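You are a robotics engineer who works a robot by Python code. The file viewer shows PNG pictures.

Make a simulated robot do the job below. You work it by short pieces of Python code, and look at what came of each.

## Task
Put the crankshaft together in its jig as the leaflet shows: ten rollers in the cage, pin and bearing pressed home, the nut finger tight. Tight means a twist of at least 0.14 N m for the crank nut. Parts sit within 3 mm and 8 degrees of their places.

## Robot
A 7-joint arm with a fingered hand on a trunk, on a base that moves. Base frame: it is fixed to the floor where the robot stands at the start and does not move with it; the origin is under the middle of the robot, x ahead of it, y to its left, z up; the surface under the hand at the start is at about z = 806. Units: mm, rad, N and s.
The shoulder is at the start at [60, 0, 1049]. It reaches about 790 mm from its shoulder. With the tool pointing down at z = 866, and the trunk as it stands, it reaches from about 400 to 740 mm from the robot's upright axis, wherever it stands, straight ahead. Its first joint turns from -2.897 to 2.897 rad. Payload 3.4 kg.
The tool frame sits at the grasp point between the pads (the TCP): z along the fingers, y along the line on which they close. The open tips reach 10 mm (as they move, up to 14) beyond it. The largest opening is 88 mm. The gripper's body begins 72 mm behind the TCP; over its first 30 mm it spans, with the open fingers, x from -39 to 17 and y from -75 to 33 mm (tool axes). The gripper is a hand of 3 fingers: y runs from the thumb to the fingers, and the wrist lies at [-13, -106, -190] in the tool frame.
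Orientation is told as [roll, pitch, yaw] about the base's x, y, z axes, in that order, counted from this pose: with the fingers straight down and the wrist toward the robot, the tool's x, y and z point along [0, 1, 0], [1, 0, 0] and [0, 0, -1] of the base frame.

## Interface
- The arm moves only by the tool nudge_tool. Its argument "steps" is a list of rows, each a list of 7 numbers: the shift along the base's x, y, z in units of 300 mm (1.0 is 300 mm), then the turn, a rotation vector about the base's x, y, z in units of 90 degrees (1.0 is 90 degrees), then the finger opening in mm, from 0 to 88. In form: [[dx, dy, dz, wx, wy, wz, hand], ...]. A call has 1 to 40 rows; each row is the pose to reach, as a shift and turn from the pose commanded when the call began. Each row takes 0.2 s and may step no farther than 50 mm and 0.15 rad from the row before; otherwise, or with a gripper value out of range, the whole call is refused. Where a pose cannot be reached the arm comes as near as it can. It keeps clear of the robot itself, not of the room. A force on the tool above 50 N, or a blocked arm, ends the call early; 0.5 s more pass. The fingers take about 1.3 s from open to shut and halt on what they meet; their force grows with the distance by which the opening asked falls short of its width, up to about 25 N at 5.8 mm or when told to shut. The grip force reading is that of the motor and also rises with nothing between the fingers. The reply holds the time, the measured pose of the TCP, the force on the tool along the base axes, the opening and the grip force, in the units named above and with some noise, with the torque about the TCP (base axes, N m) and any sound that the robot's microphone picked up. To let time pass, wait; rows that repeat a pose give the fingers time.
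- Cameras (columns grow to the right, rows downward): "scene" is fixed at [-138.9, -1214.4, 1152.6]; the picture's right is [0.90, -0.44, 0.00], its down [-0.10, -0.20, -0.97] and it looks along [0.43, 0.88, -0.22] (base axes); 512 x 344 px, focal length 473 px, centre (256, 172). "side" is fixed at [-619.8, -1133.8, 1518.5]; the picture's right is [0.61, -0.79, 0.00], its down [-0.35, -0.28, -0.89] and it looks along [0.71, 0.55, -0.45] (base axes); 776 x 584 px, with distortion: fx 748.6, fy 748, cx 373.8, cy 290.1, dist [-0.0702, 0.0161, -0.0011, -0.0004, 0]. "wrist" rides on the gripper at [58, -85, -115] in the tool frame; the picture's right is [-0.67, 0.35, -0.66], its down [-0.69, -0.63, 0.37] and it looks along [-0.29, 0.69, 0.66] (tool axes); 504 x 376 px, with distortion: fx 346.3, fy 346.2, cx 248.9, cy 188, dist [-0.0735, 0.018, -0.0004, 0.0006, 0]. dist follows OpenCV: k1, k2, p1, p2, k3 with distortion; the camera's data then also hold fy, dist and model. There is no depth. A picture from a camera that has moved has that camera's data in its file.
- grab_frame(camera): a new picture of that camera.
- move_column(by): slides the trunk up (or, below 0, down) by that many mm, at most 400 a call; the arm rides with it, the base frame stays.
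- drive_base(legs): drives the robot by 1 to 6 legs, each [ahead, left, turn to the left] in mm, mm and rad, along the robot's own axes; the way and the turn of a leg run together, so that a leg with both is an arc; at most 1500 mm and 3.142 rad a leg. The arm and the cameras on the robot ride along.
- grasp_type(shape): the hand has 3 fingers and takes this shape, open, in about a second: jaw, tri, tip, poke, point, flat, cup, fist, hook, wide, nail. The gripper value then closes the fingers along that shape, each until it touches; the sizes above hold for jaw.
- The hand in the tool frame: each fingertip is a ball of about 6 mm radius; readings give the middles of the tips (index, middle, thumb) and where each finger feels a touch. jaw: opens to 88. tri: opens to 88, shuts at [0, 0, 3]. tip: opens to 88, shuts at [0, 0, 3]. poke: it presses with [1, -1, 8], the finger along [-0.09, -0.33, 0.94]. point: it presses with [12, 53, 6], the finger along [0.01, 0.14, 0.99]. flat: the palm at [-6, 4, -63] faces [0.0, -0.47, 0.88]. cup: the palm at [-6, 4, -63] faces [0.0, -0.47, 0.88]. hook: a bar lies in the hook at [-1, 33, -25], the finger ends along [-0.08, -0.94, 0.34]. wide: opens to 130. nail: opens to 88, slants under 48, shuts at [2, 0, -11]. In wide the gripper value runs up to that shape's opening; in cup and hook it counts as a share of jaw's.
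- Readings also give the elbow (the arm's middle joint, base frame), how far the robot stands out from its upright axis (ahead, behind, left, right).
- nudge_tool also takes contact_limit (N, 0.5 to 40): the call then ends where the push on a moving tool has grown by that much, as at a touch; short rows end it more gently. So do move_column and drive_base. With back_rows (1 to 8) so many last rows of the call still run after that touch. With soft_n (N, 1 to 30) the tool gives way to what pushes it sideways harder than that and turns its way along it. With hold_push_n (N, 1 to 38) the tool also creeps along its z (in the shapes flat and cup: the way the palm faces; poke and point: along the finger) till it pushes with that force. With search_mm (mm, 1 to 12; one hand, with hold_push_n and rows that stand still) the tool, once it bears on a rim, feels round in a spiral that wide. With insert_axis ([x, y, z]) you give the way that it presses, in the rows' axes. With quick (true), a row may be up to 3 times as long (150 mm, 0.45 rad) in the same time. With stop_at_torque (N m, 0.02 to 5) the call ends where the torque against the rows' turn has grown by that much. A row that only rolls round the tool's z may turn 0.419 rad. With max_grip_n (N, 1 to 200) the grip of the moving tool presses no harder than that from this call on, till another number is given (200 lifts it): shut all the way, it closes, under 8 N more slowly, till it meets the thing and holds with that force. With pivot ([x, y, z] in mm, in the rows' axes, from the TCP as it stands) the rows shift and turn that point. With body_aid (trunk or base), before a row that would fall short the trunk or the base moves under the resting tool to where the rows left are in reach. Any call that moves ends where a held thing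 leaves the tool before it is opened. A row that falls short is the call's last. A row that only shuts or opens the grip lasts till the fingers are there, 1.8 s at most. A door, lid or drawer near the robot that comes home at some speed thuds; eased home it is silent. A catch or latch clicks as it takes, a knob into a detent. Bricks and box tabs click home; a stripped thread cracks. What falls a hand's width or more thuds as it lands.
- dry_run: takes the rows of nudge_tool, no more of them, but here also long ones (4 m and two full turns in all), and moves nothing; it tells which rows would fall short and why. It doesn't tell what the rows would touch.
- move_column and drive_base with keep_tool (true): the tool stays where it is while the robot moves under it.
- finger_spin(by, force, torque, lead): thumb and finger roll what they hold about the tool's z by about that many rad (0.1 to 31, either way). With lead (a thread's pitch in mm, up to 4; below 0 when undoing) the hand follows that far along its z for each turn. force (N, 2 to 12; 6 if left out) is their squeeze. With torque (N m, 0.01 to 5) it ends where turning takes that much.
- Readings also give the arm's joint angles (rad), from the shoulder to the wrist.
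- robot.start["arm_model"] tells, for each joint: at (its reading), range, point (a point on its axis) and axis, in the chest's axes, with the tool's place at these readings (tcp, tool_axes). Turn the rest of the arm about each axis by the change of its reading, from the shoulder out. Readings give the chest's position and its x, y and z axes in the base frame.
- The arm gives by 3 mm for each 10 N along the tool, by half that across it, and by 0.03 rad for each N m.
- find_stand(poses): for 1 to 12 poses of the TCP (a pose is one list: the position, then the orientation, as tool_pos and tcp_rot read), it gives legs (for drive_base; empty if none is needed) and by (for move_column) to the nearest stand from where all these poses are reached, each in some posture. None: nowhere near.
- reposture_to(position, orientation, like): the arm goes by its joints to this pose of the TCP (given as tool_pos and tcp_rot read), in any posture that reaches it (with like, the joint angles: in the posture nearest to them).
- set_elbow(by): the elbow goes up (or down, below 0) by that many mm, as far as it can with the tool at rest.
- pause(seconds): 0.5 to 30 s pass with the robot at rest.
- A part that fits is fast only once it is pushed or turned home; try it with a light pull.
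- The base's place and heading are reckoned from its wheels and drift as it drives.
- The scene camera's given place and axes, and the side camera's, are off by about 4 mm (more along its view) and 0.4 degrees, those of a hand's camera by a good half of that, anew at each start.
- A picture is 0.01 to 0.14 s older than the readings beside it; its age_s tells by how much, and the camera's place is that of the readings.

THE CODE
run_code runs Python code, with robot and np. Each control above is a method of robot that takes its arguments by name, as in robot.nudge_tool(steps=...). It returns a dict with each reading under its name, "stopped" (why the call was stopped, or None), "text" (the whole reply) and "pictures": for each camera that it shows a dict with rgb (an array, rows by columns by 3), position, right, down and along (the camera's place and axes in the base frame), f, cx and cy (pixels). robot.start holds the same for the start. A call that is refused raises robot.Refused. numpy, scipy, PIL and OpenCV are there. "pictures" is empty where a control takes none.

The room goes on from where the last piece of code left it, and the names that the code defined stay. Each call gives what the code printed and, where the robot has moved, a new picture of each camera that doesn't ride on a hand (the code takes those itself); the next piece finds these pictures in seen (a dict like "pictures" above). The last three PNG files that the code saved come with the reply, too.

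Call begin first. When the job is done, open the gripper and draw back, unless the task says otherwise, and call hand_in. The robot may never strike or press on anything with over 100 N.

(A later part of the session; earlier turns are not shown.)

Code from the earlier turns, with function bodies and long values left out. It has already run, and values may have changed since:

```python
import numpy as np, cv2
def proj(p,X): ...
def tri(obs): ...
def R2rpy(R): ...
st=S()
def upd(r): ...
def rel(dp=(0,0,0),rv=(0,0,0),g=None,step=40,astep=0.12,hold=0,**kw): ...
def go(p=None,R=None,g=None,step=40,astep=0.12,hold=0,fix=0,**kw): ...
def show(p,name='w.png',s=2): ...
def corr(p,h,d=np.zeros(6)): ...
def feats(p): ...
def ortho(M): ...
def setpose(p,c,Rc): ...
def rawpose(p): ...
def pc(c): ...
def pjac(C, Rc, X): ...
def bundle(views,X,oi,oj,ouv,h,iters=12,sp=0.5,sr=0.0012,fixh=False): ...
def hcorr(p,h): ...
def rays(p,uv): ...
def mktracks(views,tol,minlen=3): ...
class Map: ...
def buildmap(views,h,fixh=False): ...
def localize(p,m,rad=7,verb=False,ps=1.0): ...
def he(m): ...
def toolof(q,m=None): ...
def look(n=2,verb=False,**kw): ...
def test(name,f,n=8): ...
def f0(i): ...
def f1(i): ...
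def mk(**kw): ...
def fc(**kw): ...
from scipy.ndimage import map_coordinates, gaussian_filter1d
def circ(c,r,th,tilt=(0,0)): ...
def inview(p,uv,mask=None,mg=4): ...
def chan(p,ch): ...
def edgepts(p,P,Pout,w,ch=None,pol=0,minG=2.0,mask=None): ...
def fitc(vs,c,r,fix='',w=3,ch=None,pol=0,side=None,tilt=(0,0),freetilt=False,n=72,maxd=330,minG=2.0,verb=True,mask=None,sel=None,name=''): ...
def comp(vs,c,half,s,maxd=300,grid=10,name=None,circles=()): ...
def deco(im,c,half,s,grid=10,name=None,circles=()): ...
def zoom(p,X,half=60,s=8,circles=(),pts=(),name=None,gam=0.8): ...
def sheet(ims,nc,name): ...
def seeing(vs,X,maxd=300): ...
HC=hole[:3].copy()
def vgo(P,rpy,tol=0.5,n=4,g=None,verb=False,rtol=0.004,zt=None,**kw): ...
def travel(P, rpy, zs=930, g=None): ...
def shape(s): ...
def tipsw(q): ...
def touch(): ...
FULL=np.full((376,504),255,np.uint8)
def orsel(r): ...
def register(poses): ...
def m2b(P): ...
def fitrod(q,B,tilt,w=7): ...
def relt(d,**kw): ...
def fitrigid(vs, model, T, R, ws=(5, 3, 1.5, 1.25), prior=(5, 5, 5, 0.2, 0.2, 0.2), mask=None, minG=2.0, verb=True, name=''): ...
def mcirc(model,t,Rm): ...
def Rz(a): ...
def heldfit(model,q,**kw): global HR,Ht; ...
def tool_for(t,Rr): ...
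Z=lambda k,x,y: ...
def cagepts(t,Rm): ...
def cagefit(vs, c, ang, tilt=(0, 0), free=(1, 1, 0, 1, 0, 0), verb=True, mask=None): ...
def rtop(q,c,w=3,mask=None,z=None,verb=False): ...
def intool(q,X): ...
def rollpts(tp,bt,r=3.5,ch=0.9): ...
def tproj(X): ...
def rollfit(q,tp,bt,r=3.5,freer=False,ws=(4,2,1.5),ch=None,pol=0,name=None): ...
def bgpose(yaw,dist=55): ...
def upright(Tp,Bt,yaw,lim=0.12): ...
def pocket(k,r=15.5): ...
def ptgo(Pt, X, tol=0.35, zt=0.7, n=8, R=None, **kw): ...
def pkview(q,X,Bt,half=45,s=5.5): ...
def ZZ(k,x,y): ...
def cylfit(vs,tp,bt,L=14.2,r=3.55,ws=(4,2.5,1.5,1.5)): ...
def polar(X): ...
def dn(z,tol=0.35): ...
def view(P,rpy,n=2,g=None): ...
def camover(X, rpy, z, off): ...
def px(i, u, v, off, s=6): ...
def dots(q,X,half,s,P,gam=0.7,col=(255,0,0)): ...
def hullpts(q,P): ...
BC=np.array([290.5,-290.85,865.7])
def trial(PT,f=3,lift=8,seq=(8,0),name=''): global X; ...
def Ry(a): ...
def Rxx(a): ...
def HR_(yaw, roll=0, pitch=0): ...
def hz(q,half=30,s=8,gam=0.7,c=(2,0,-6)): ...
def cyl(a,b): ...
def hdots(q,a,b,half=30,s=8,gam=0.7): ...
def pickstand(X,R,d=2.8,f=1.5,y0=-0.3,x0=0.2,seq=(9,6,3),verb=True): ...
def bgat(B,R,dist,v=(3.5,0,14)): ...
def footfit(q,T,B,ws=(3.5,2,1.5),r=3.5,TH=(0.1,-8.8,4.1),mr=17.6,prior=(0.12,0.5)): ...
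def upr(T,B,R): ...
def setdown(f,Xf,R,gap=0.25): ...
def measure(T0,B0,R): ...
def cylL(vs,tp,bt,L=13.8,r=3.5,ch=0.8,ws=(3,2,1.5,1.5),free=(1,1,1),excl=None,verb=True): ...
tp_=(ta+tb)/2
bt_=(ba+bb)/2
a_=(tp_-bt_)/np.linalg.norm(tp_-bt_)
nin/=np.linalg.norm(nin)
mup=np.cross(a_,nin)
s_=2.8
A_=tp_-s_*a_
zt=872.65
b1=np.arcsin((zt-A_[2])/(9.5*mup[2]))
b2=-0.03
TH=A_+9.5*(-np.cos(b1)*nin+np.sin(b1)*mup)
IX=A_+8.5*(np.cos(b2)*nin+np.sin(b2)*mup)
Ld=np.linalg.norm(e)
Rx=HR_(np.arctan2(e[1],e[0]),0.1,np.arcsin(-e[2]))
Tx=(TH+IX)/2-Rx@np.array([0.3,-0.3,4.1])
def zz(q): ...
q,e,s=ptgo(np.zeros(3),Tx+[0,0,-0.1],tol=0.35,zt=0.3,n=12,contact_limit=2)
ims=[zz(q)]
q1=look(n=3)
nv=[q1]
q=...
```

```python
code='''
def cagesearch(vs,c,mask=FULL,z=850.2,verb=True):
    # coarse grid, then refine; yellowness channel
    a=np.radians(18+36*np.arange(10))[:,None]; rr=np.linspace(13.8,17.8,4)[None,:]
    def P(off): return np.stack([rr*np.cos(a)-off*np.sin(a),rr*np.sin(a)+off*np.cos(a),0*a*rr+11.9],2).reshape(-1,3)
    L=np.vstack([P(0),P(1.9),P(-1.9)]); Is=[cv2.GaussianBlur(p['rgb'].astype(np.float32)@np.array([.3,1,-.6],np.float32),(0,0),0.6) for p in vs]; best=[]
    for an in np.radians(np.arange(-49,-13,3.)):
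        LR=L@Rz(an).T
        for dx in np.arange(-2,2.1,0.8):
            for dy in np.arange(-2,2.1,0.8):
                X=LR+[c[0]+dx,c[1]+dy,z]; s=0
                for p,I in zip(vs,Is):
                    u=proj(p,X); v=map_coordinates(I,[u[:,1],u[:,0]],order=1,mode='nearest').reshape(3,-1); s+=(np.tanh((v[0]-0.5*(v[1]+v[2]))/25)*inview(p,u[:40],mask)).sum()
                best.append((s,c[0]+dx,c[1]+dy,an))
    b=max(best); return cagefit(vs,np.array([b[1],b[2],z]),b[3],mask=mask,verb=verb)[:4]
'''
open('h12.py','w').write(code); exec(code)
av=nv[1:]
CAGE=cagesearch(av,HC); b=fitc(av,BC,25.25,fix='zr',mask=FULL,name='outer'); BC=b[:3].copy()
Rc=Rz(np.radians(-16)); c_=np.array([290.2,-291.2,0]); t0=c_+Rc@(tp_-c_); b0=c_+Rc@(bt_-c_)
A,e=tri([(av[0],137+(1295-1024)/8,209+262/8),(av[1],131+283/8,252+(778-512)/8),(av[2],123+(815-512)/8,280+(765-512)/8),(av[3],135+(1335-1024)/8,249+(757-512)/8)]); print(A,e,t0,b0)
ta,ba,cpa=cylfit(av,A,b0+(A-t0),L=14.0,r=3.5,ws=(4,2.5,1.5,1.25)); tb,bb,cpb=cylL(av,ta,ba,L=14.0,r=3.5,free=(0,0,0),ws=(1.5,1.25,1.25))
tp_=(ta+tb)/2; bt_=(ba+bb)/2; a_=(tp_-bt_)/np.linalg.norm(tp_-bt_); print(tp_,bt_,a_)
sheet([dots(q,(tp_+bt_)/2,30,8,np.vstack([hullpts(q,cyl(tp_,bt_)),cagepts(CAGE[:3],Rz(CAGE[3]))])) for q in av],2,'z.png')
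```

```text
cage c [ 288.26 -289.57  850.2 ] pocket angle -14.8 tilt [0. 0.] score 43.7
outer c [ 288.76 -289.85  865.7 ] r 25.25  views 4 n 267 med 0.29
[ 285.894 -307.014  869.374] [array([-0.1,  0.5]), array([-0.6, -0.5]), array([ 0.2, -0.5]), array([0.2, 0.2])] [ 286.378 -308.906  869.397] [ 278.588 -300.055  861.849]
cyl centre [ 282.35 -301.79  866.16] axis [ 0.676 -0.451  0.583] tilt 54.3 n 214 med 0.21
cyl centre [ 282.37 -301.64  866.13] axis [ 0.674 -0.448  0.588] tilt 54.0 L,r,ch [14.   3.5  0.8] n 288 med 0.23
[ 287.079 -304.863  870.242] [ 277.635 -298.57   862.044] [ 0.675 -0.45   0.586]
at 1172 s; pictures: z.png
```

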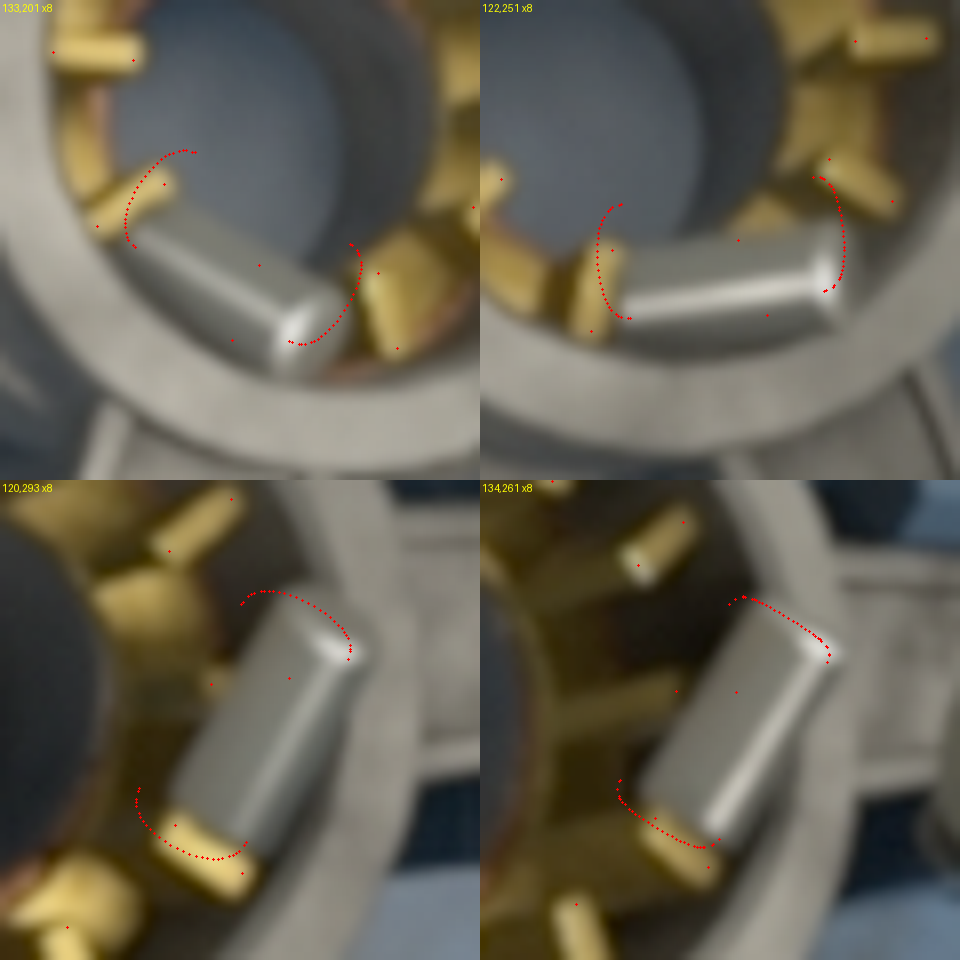

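```python
B,e=tri([(av[0],133+130/8,201+240/8),(av[1],122+128/8,251+300/8),(av[2],120+205/8,293+360/8),(av[3],134+198/8,261+352/8)]); print(B,e,np.linalg.norm(A-B))
a0=(A-B)/np.linalg.norm(A-B); A1=A-0.3*a0; B1=A1-14*a0
ta,ba,cpa=cylfit(av,A1,B1,L=14.0,r=3.5,ws=(1.5,1.25,1.25)); tb,bb,cpb=cylL(av,A1,B1,L=14.0,r=3.5,free=(0,0,0),ws=(1.5,1.25,1.25))
tp_=(ta+tb)/2; bt_=(ba+bb)/2; a_=(tp_-bt_)/np.linalg.norm(tp_-bt_); print(tp_,bt_,a_)
def hullline(q,P):
    H=hullpts(q,P); return np.vstack([a+(b-a)*t for a,b in zip(H,np.roll(H,-1,0)) for t in np.arange(0,1,1/max(1,int(np.linalg.norm(b-a))))])
sheet([dots(q,(tp_+bt_)/2,30,8,hullline(q,cyl(tp_,bt_))) for q in av],2,'z.png')
```

```text
[ 276.531 -301.009  860.636] [array([-0.8, -1.5]), array([0.2, 0.7]), array([ 1. , -1.2]), array([-0.5, -0.3])] 14.145048396667065
cyl centre [ 280.58 -303.48  864.1 ] axis [ 0.671 -0.464  0.578] tilt 54.7 n 241 med 0.32
cyl centre [ 280.48 -303.74  864.36] axis [ 0.673 -0.469  0.572] tilt 55.1 L,r,ch [14.   3.5  0.8] n 362 med 0.36
[ 285.233 -306.879  868.251] [ 275.822 -300.343  860.205] [ 0.672 -0.467  0.575]
at 1172 s; pictures: z.png
```

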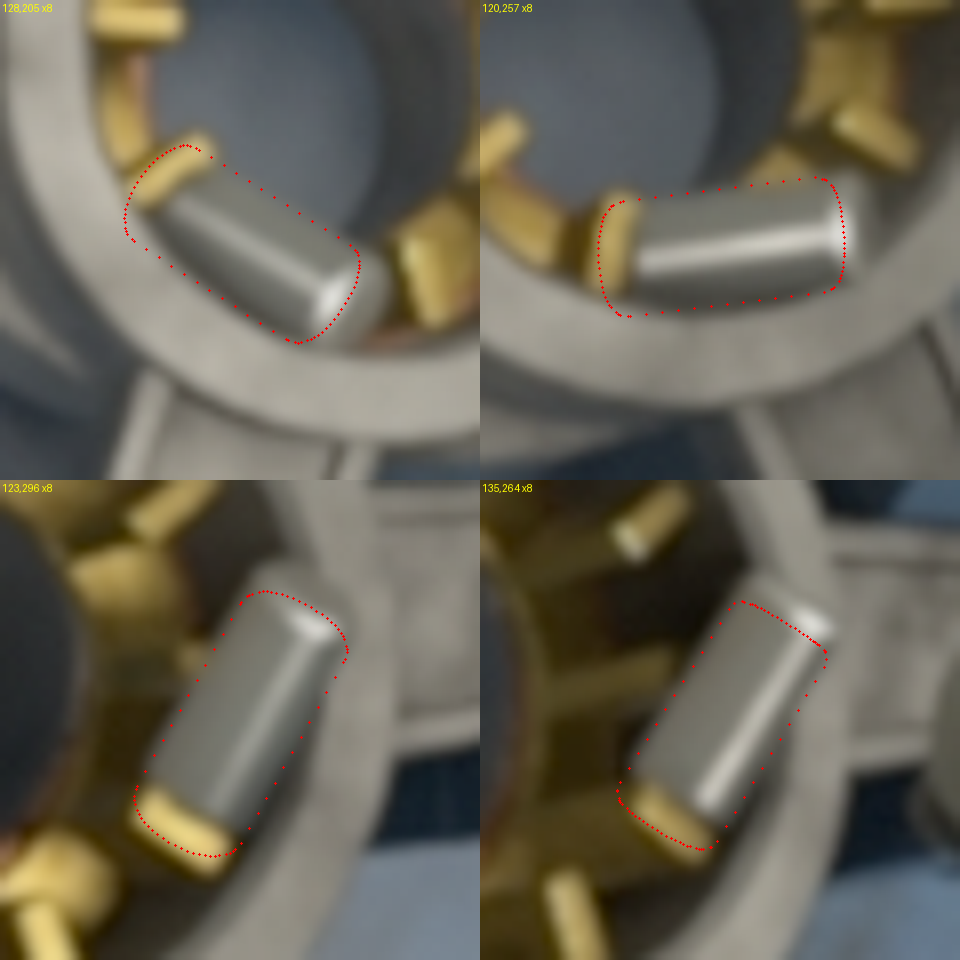

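```python
tp_=tp_+1.5*a_; bt_=bt_+1.5*a_
nin=np.cross([0,0,1.],a_); nin/=np.linalg.norm(nin); mup=np.cross(a_,nin)
aw=CAGE[3]+np.radians(18+36*np.arange(10)); W=np.array([[CAGE[0]+r*np.cos(a)-o*np.sin(a),CAGE[1]+r*np.sin(a)+o*np.cos(a),862.1] for a in aw for r in np.linspace(12.6,18.8,7) for o in (-.8,.8)])
def plan(s_,zt,b2,roll=0.1):
    A_=tp_-s_*a_; b1=np.arcsin((zt-A_[2])/(9.5*mup[2]))
    TH=A_+9.5*(-np.cos(b1)*nin+np.sin(b1)*mup); IX=A_+8.5*(np.cos(b2)*nin+np.sin(b2)*mup); e=(IX-TH); Ld=np.linalg.norm(e); e/=Ld
    R=HR_(np.arctan2(e[1],e[0]),roll,np.arcsin(-e[2])); T=(TH+IX)/2-R@np.array([0.3,-0.3,4.1])
    cl=[np.linalg.norm(W-(T+R@[0.5,y,4.4]),axis=1).min()-5.6 for y in (8,9.5,11.3)]
    cn=[min(np.linalg.norm(W-(T+R@[x,y+4.6,8.0]),axis=1).min() for x in (-2.5,0.5,3.5)) for y in (8,11.3)]
    return T,R,np.degrees([b1,b2]).round(0),np.round(cl,1),np.round(cn,1),np.linalg.norm(TH[:2]-BC[:2]).round(1),R2rpy(R).round(2)
for s_ in (2.6,3.2):
    for b2 in (0,0.05,0.1,0.15): print(s_,plan(s_,872.4,b2)[2:])
sheet([dots(q,(tp_+bt_)/2,30,7,hullline(q,cyl(tp_,bt_))) for q in av],4,'z.png')
```

```text
2.6 (array([38.,  0.]), array([0.9, 0.6, 0.6]), array([2., 3.]), np.float64(23.6), array([0.1 , 0.28, 0.76]))
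2.6 (array([38.,  3.]), array([1.3, 1. , 1.1]), array([2.4, 3.1]), np.float64(23.6), array([0.1 , 0.27, 0.77]))
2.6 (array([38.,  6.]), array([1.6, 1.4, 1.5]), array([2.9, 3.3]), np.float64(23.6), array([0.1 , 0.25, 0.79]))
2.6 (array([38.,  9.]), array([1.9, 1.9, 2. ]), array([3.3, 3.6]), np.float64(23.6), array([0.1 , 0.23, 0.8 ]))
3.2 (array([41.,  0.]), array([0.8, 0.6, 0.6]), array([2.3, 3.5]), np.float64(23.2), array([0.1 , 0.31, 0.74]))
3.2 (array([41.,  3.]), array([1.1, 1. , 1. ]), array([2.6, 3.6]), np.float64(23.2), array([0.1 , 0.29, 0.75]))
3.2 (array([41.,  6.]), array([1.3, 1.4, 1.5]), array([3. , 3.7]), np.float64(23.2), array([0.1 , 0.27, 0.77]))
3.2 (array([41.,  9.]), array([1.6, 1.8, 1.9]), array([3.4, 3.9]), np.float64(23.2), array([0.1 , 0.25, 0.78]))
at 1172 s; pictures: z.png
```

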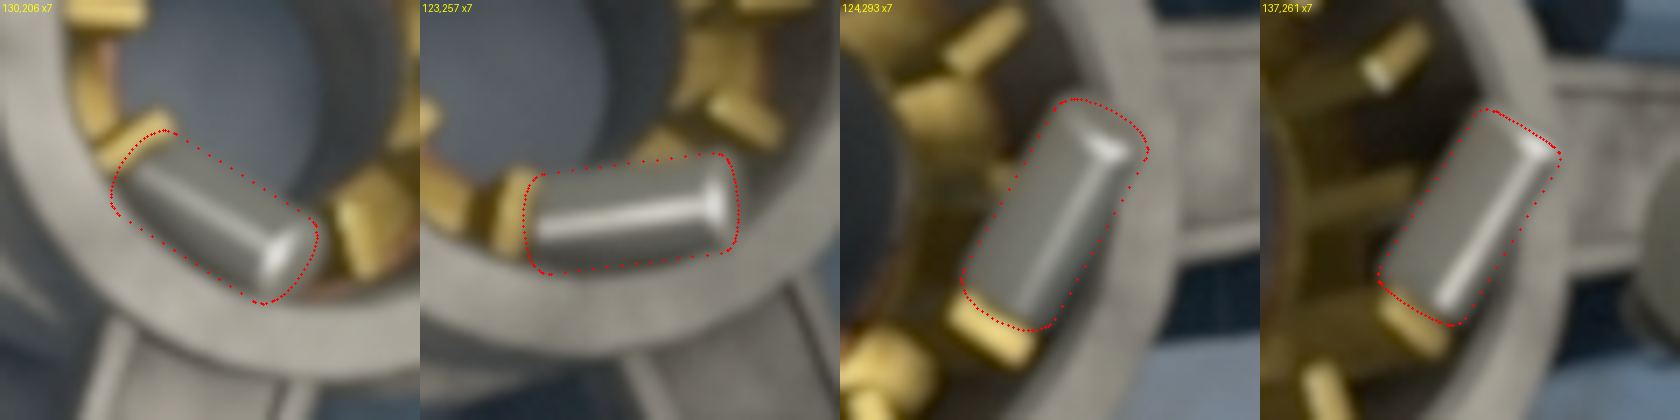

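```python
Tx,Rx=plan(2.8,872.4,0.08)[:2]; print(Tx,R2rpy(Rx),'roller in tool',Rx.T@(tp_-Tx),Rx.T@(bt_-Tx))
go(Tx+[0,0,40],Rx,g=12,hold=1,step=20,astep=0.09); q=vgo(Tx+[0,0,22],Rx,tol=0.8)
def zz(q): return dots(q,(tp_+bt_)/2,32,8,hullline(q,cyl(tp_,bt_)))
ims=[]
for z in (12,6,2.5):
    q=dn(z,0.45)
ims.append(zz(q))
q,e,s=ptgo(np.zeros(3),Tx+[0,0,0.1],tol=0.35,zt=0.25,n=12,contact_limit=2); print(e,s); touch(); ims.append(zz(q))
rel(g=8,hold=2,max_grip_n=1.5); q=look(n=2); print((q['P']-Tx).round(2),st.r['finger_gap'],st.r['grip_force'],st.r.get('mean force')); touch(); ims.append(zz(q))
sheet(ims,3,'z.png')
```

```text
[ 284.552 -304.3    874.063] [0.1   0.263 0.774] roller in tool [-4.013  0.238  4.684] [ 6.35   0.238 14.097]
at [ 284.42 -304.43  896.44] rpy [0.092 0.266 0.775] err [ 0.13  0.13 -0.38] n 90 sd [0.05 0.06 0.18]
12 [-0.89  1.24 -0.39] None [0.092 0.266 0.775] [0.1, 0.7, -0.9] [[0.2, 10.7, 3.2], [-7.8, -2.9, -42.3], [-0.5, -13.2, 1.5]]
6 [0.35 0.67 1.08] None [0.091 0.265 0.774] [0.6, 0.2, 0.1] [[0.2, 10.7, 3.2], [-7.8, -2.9, -42.3], [-0.5, -13.2, 1.5]]
2.5 [-0.31  0.15  0.31] None [0.093 0.266 0.775] [0.2, -0.2, 0.4] [[0.2, 10.7, 3.2], [-7.8, -2.9, -42.3], [-0.5, -13.2, 1.5]]
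[ 0.292  0.137 -0.171] None
    [] [[0.2, 10.7, 3.2], [-7.8, -2.9, -42.3], [-0.5, -13.2, 1.5]]
[-0.27 -0.15  0.3 ] 7.9 0.1 [0.08, -0.14, 0.01]
    [] [[0.9, 10.2, 4.3], [-7.8, -3.1, -40.0], [0.0, -11.1, 2.6]]
at 1190 s; pictures: scene, side, z.png
```

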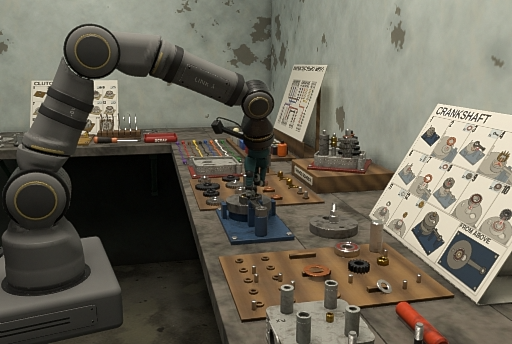

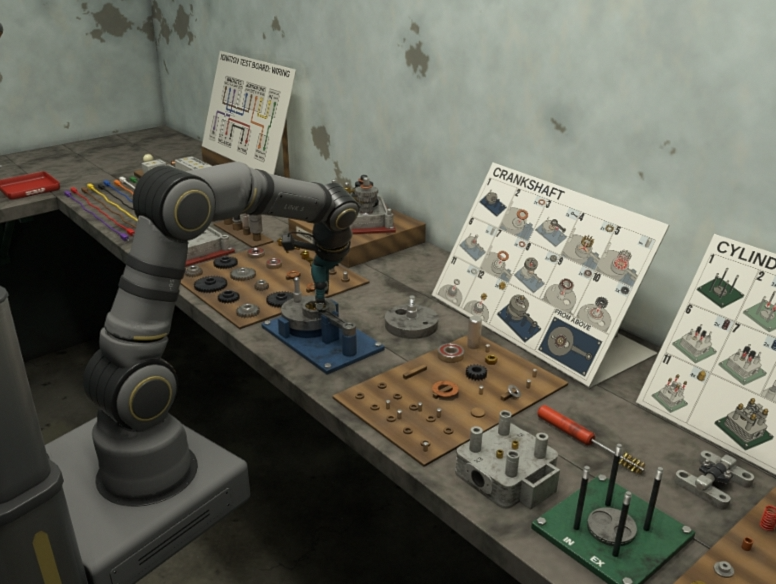

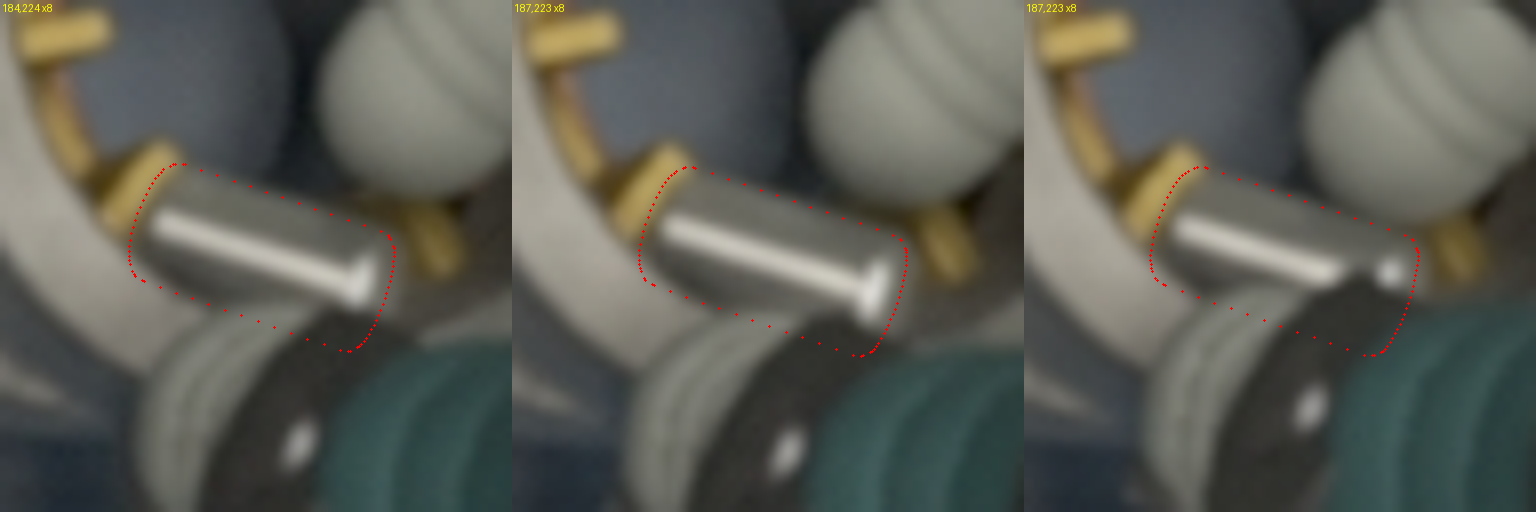

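```python
q,e,s=ptgo(np.zeros(3),Tx+[0,0,-0.3],tol=0.45,zt=0.25,n=6,contact_limit=1.5); print(e,s); touch(); ims=[zz(q)]
for g in (5,2):
    rel(g=g,hold=2,max_grip_n=1.5); q=look(n=2); print(g,(q['P']-Tx).round(2),st.r['finger_gap'],st.r['grip_force'],st.r.get('mean force')); touch(); ims.append(zz(q))
    if st.r['grip_force']>1: break
sheet(ims,3,'z.png')
```

```text
[0.543 0.325 0.039] None
    [] [[0.9, 10.2, 4.3], [-8.0, -3.0, -39.6], [0.0, -11.1, 2.6]]
5 [-0.44 -0.25 -0.11] 4.2 0.0 [0.34, 0.34, 0.21]
    [] [[0.7, 8.4, 3.5], [-7.5, -3.5, -39.3], [0.8, -8.8, 2.0]]
2 [-0.39 -0.13  0.2 ] 1.7 0.1 [0.25, -0.02, 0.84]
    [] [[0.8, 6.7, 4.2], [-8.2, -3.3, -39.7], [-0.1, -8.1, 2.7]]
at 1198 s; pictures: scene, side, z.png
```

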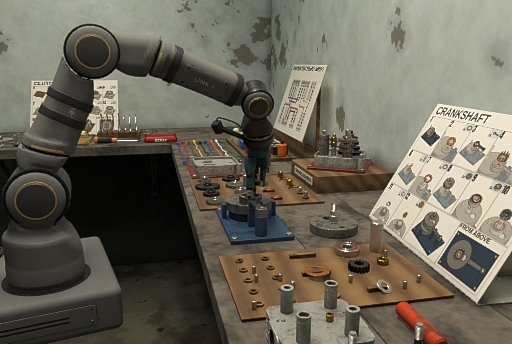

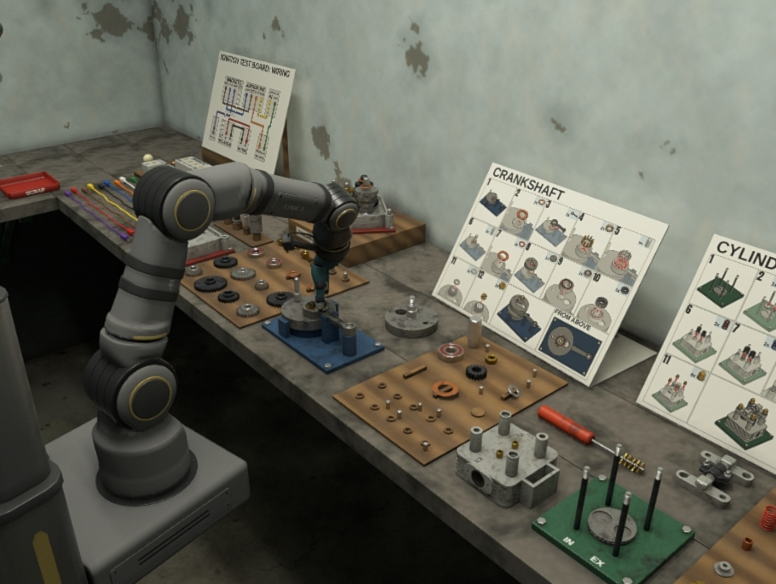

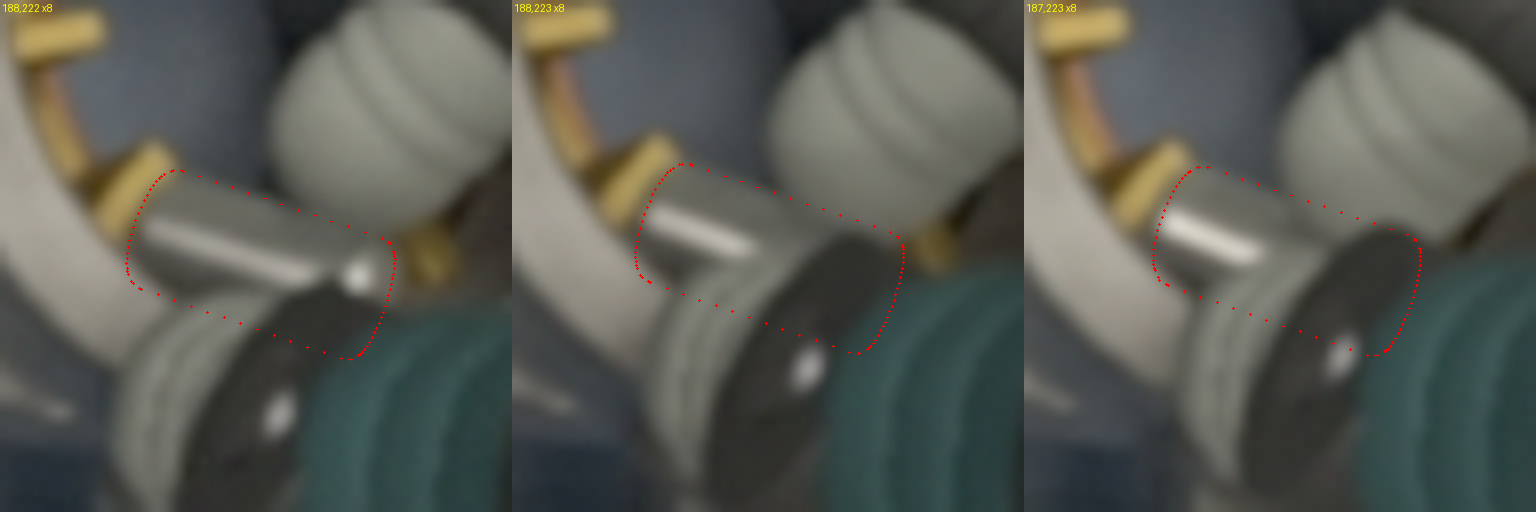

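```python
rel(g=11,hold=2); q=look(n=2); ims=[zz(q)]; rel([0,0,8],step=2,hold=1); q=look(n=2); ims.append(zz(q)); rel([0,0,30],step=6)
shape('poke'); upd(robot.pause(seconds=1)); print(st.r['fingertips'],st.r['finger_gap'])
nv=[]
for P,R in (([300,-312,905],HR_(0.99,0.0,0.26)),([300,-310,912],HR_(0.3,0.1,0.1)),([300,-325,912],HR_(-0.9,0,0)),([290,-300,912],HR_(-0.9,-0.2,-0.2))):
    q=view(P,R,n=3)
    if q: nv.append(q); ims.append(zz(q))
print(st.r['fingertips'],st.grip)
sheet(ims,3,'z.png'); show(q)
```

```text
[[2.1, 0.0, 3.1], [-8.3, -2.4, -39.7], [5.6, -2.8, -35.3]] 0.0
[[2.1, 0.0, 3.1], [-8.3, -2.4, -39.7], [5.6, -2.8, -35.3]] 88
at 1216 s; pictures: scene, side, z.png, w.png
```

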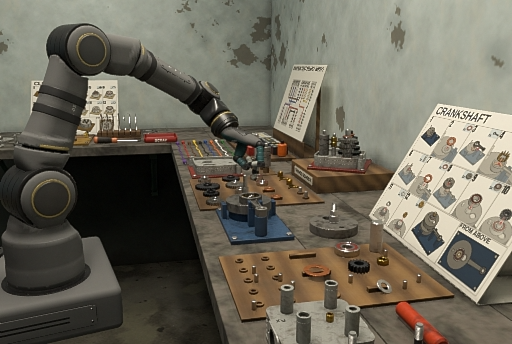

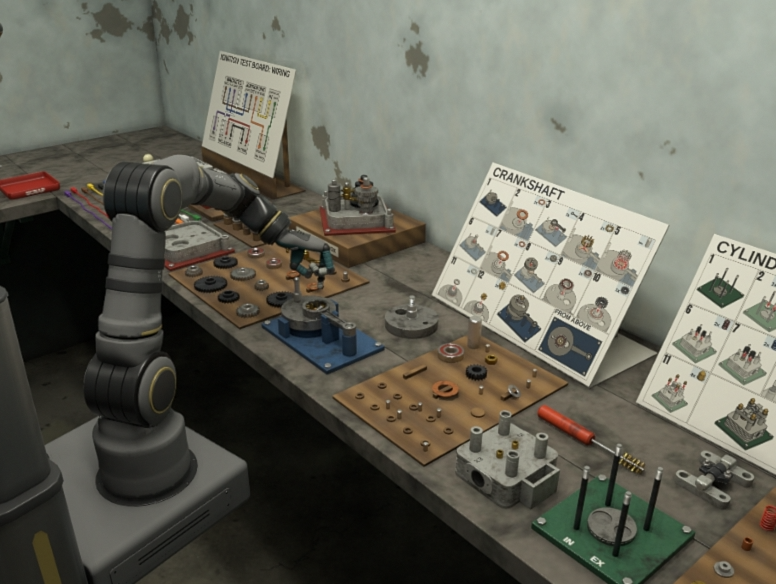

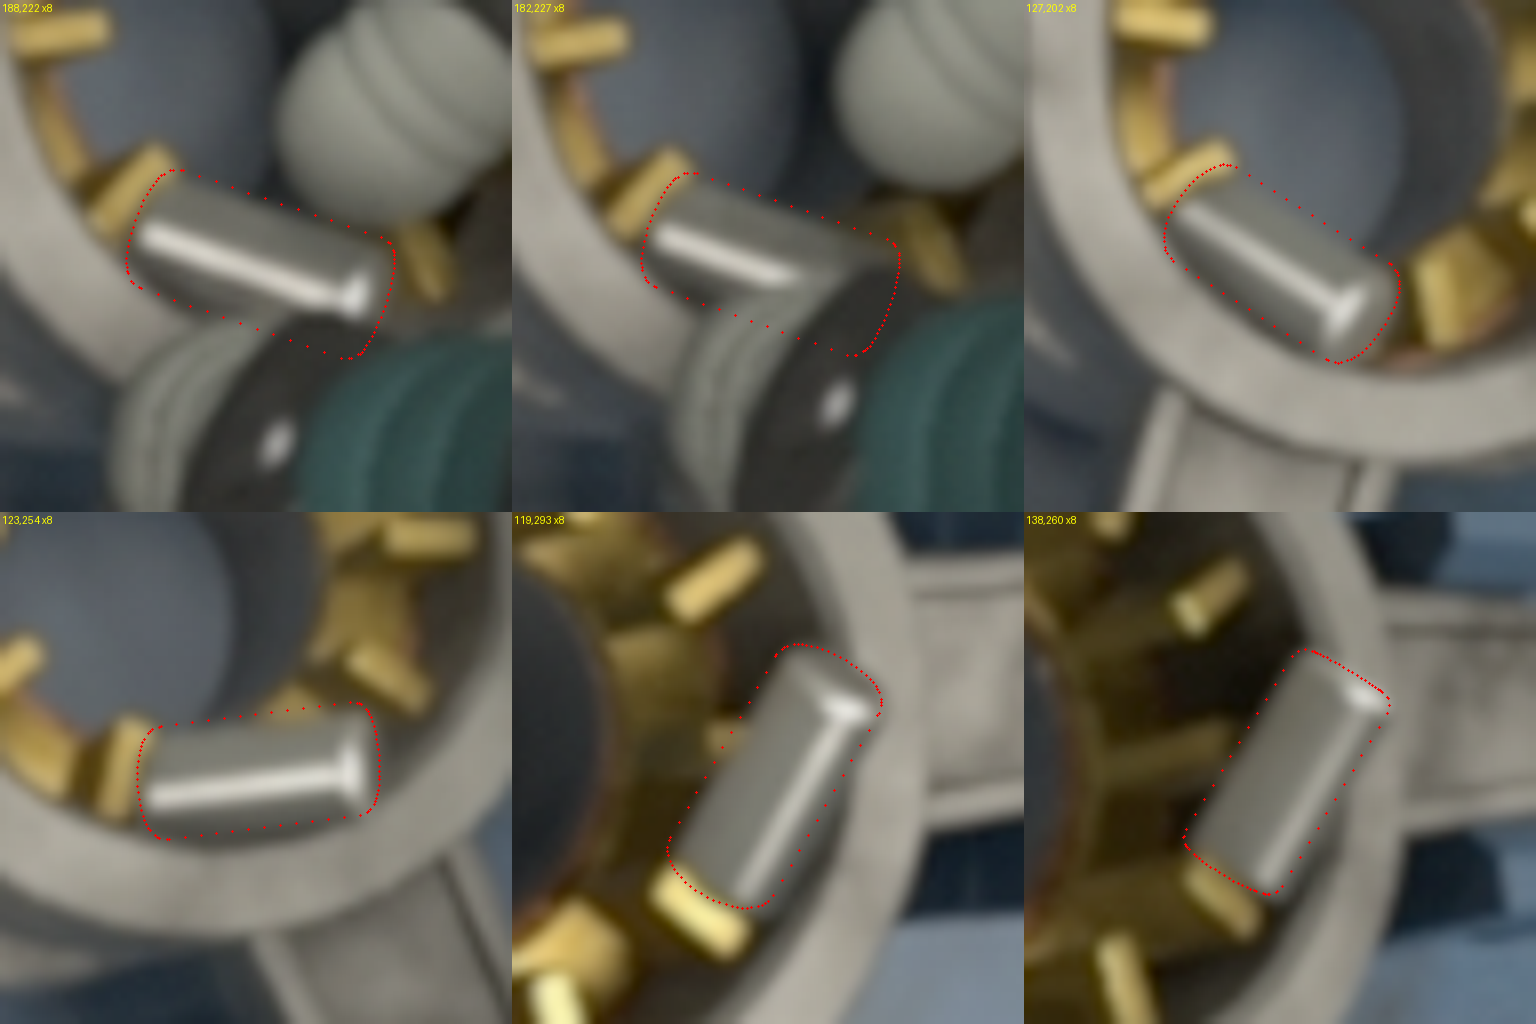

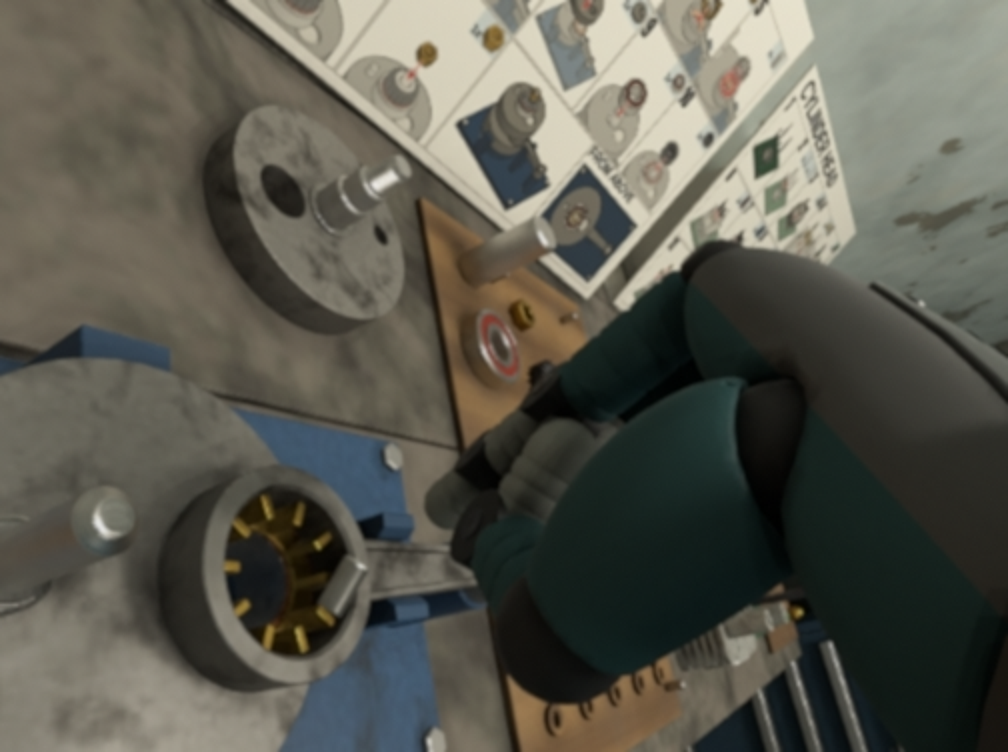

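```python
av=nv; CAGE=cagefit(av,CAGE[:3],CAGE[3],mask=FULL)[:4]; BC=fitc(av,BC,25.25,fix='zr',mask=FULL,name='outer')[:3]
t0=tp_-0.4*nin-[0,0,0.3]; b0=bt_-0.4*nin+[0,0,0.3]
tb,bb,cpb=cylL(av,t0,b0,L=14.0,r=3.5,free=(0,0,0),ws=(1.25,1.25)); print(tb,bb,(tb-t0)@a_)
a_=(tb-bb)/14; sh=(t0-tb)@a_*0.7; tp_=tb+sh*a_; bt_=bb+sh*a_
nin=np.cross([0,0,1.],a_); nin/=np.linalg.norm(nin); mup=np.cross(a_,nin)
for ang in (-144,-147,-150,-153):
    p=BC[:2]+14.5*np.array([np.cos(np.radians(ang)),np.sin(np.radians(ang))])
    for z in np.arange(874,865,-0.05):
        D=np.r_[p,z]-bt_; s=D@a_
        if np.linalg.norm(D-s*a_)<8.9: break
    print(ang,p.round(2),'z',z.round(2),'station',s.round(2),'lateral',(D@nin).round(2))
print('walls',np.degrees(CAGE[3])-18-36*np.arange(2,5))
sheet([dots(q,(tp_+bt_)/2,30,7,hullline(q,cyl(tp_,bt_))) for q in av],4,'z.png')
```

```text
cage c [ 288.74 -290.04  850.2 ] pocket angle -18.7 tilt [0. 0.] score 44.8
outer c [ 288.73 -290.48  865.7 ] r 25.25  views 4 n 266 med 0.26
cyl centre [ 280.85 -304.83  865.14] axis [ 0.685 -0.483  0.546] tilt 56.9 L,r,ch [14.   3.5  0.8] n 333 med 0.23
[ 285.647 -308.211  868.955] [ 276.059 -301.45   861.315] -0.022813959649245718
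-144 [ 277. -299.] z 871.05 station 4.76 lateral 2.55
-147 [ 276.57 -298.37] z 870.5 station 3.86 lateral 2.81
-150 [ 276.18 -297.73] z 869.9 station 2.95 lateral 3.11
-153 [ 275.81 -297.06] z 869.3 station 2.05 lateral 3.45
walls [-108.742 -144.742 -180.742]
at 1216 s; pictures: z.png
```

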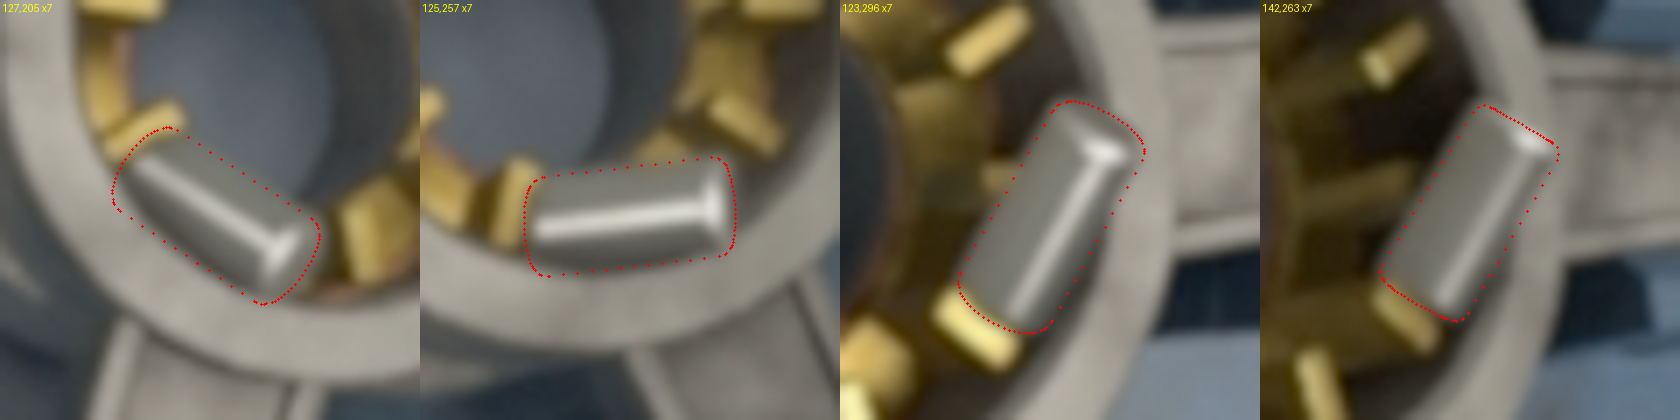

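```python
PK=np.array([1.8,0,4.0]); Rp=HR_(0.5,0,-0.1); pk=BC[:2]+14.5*np.array([np.cos(np.radians(-152)),np.sin(np.radians(-152))])
def pkto(xy,z,tol=0.4,zt=0.3,n=6,cl=1.5):
    q,e,s=ptgo(PK,np.r_[xy,z],tol=tol,zt=zt,n=n,contact_limit=cl); print('ball',(q['P']+q['R']@PK).round(2),'stop' if s else '',st.r.get('mean force',st.r['ft_force']),st.r.get('touch')); return q
go([290,-300,915],HR_(0,0,-0.1),hold=0,astep=0.09); go(np.r_[pk,895]-Rp@PK,Rp,hold=1,astep=0.09); q=vgo(np.r_[pk,885]-Rp@PK,Rp,tol=0.8)
ims=[]
for z in (876,872,870.3):
    q=pkto(pk,z,0.4 if z<873 else 0.7)
ims.append(zz(look(n=2)))
for z in (869.3,868.5):
    q=pkto(pk,z,0.6,n=3); ims.append(zz(look(n=2)))
sheet(ims,3,'z.png')
```

```text
at [ 277.09 -298.9   888.37] rpy [-0.002 -0.101  0.5  ] err [-0.64 -0.16  0.61] n 79 sd [0.11 0.05 0.17]
ball [ 275.24 -297.75  876.11]  [-0.1, 0.4, -0.3] None
ball [ 275.87 -297.39  871.92]  [0.0, -0.5, -0.4] None
ball [ 276.06 -297.49  870.56]  [1.0, 0.0, 0.5] None
ball [ 275.67 -297.05  869.32]  [0.2, -0.3, 0.0] None
ball [ 275.92 -297.67  868.29]  [0.2, 0.8, -0.5] None
at 1233 s; pictures: scene, side, z.png
```

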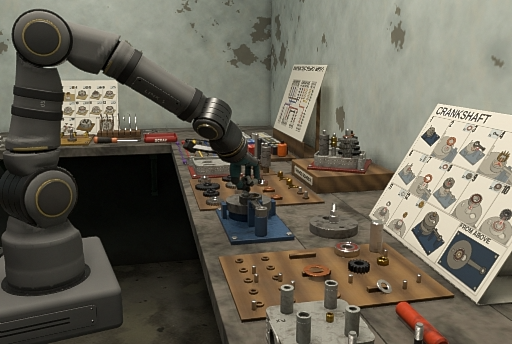

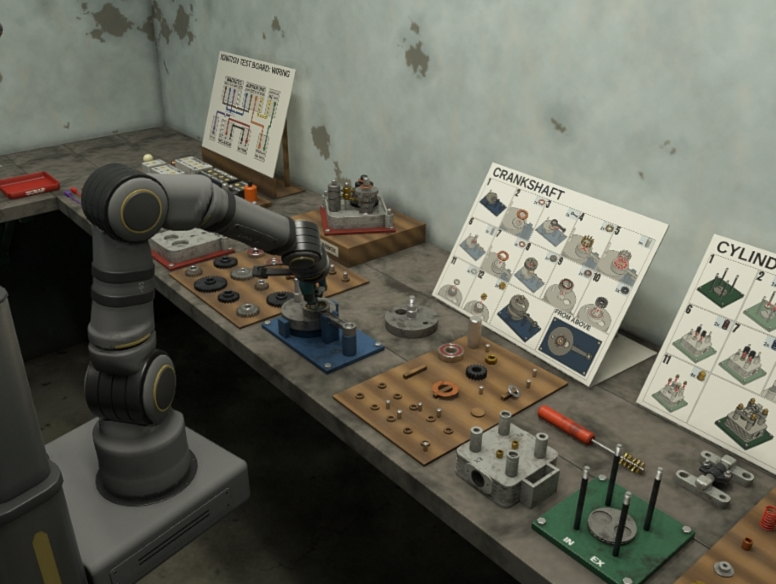

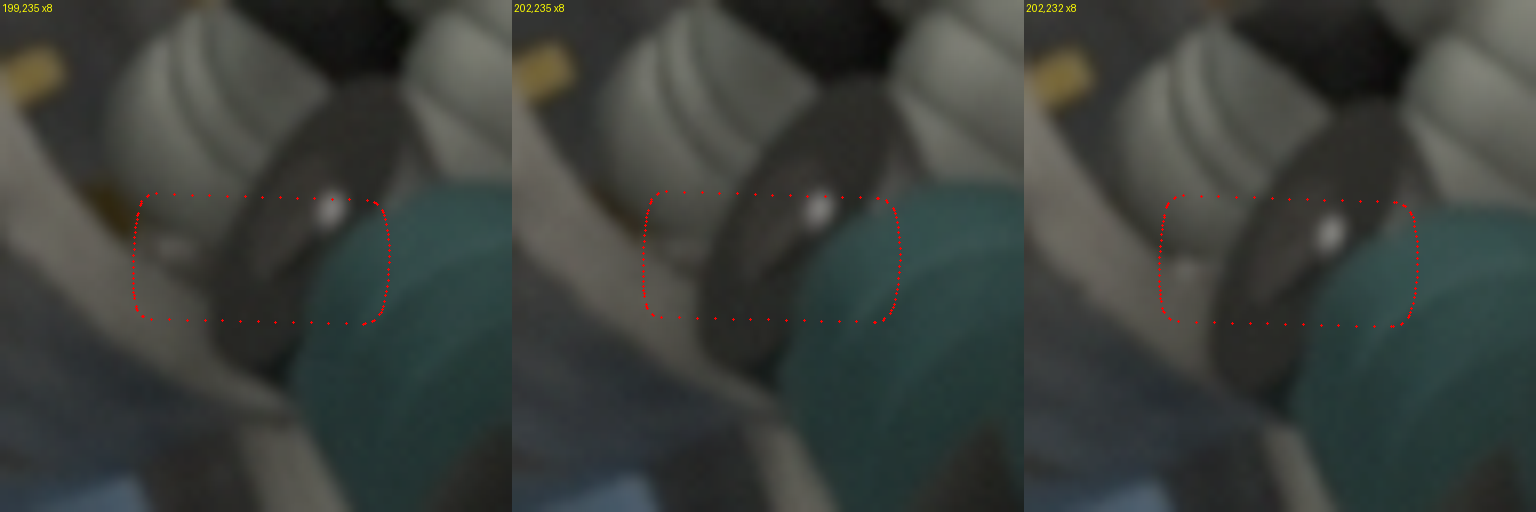

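```python
for i in range(6):
    q=look(n=1); b=q['P']+q['R']@PK
    rel(np.r_[(pk-b[:2])*0.5,-0.5],hold=4); q=look(n=1); b=q['P']+q['R']@PK; F=st.r.get('mean force'); print(b.round(2),F,st.r.get('touch'))
    if F[2]>0.8 or b[2]<866.8: break
ims=[zz(q)]
rel([0,0,6],step=1.5,hold=1); ims.append(zz(look(n=1))); rel([0,0,25],step=6)
def survey(g=None):
    nv=[]
    for P,R in (([300,-312,905],HR_(0.99,0.0,0.26)),([300,-310,912],HR_(0.3,0.1,0.1)),([300,-325,912],HR_(-0.9,0,0)),([290,-300,912],HR_(-0.9,-0.2,-0.2))):
        q=view(P,R,n=3,g=g)
        if q: nv.append(q)
    return nv
nv=survey(); sheet(ims+[zz(q) for q in nv],3,'z.png')
```

```text
[ 275.57 -298.06  868.38] [0.0, -0.04, 0.08] None
[ 275.96 -297.66  867.54] [0.04, 0.2, 1.18] None
at 1249 s; pictures: scene, side, z.png
```

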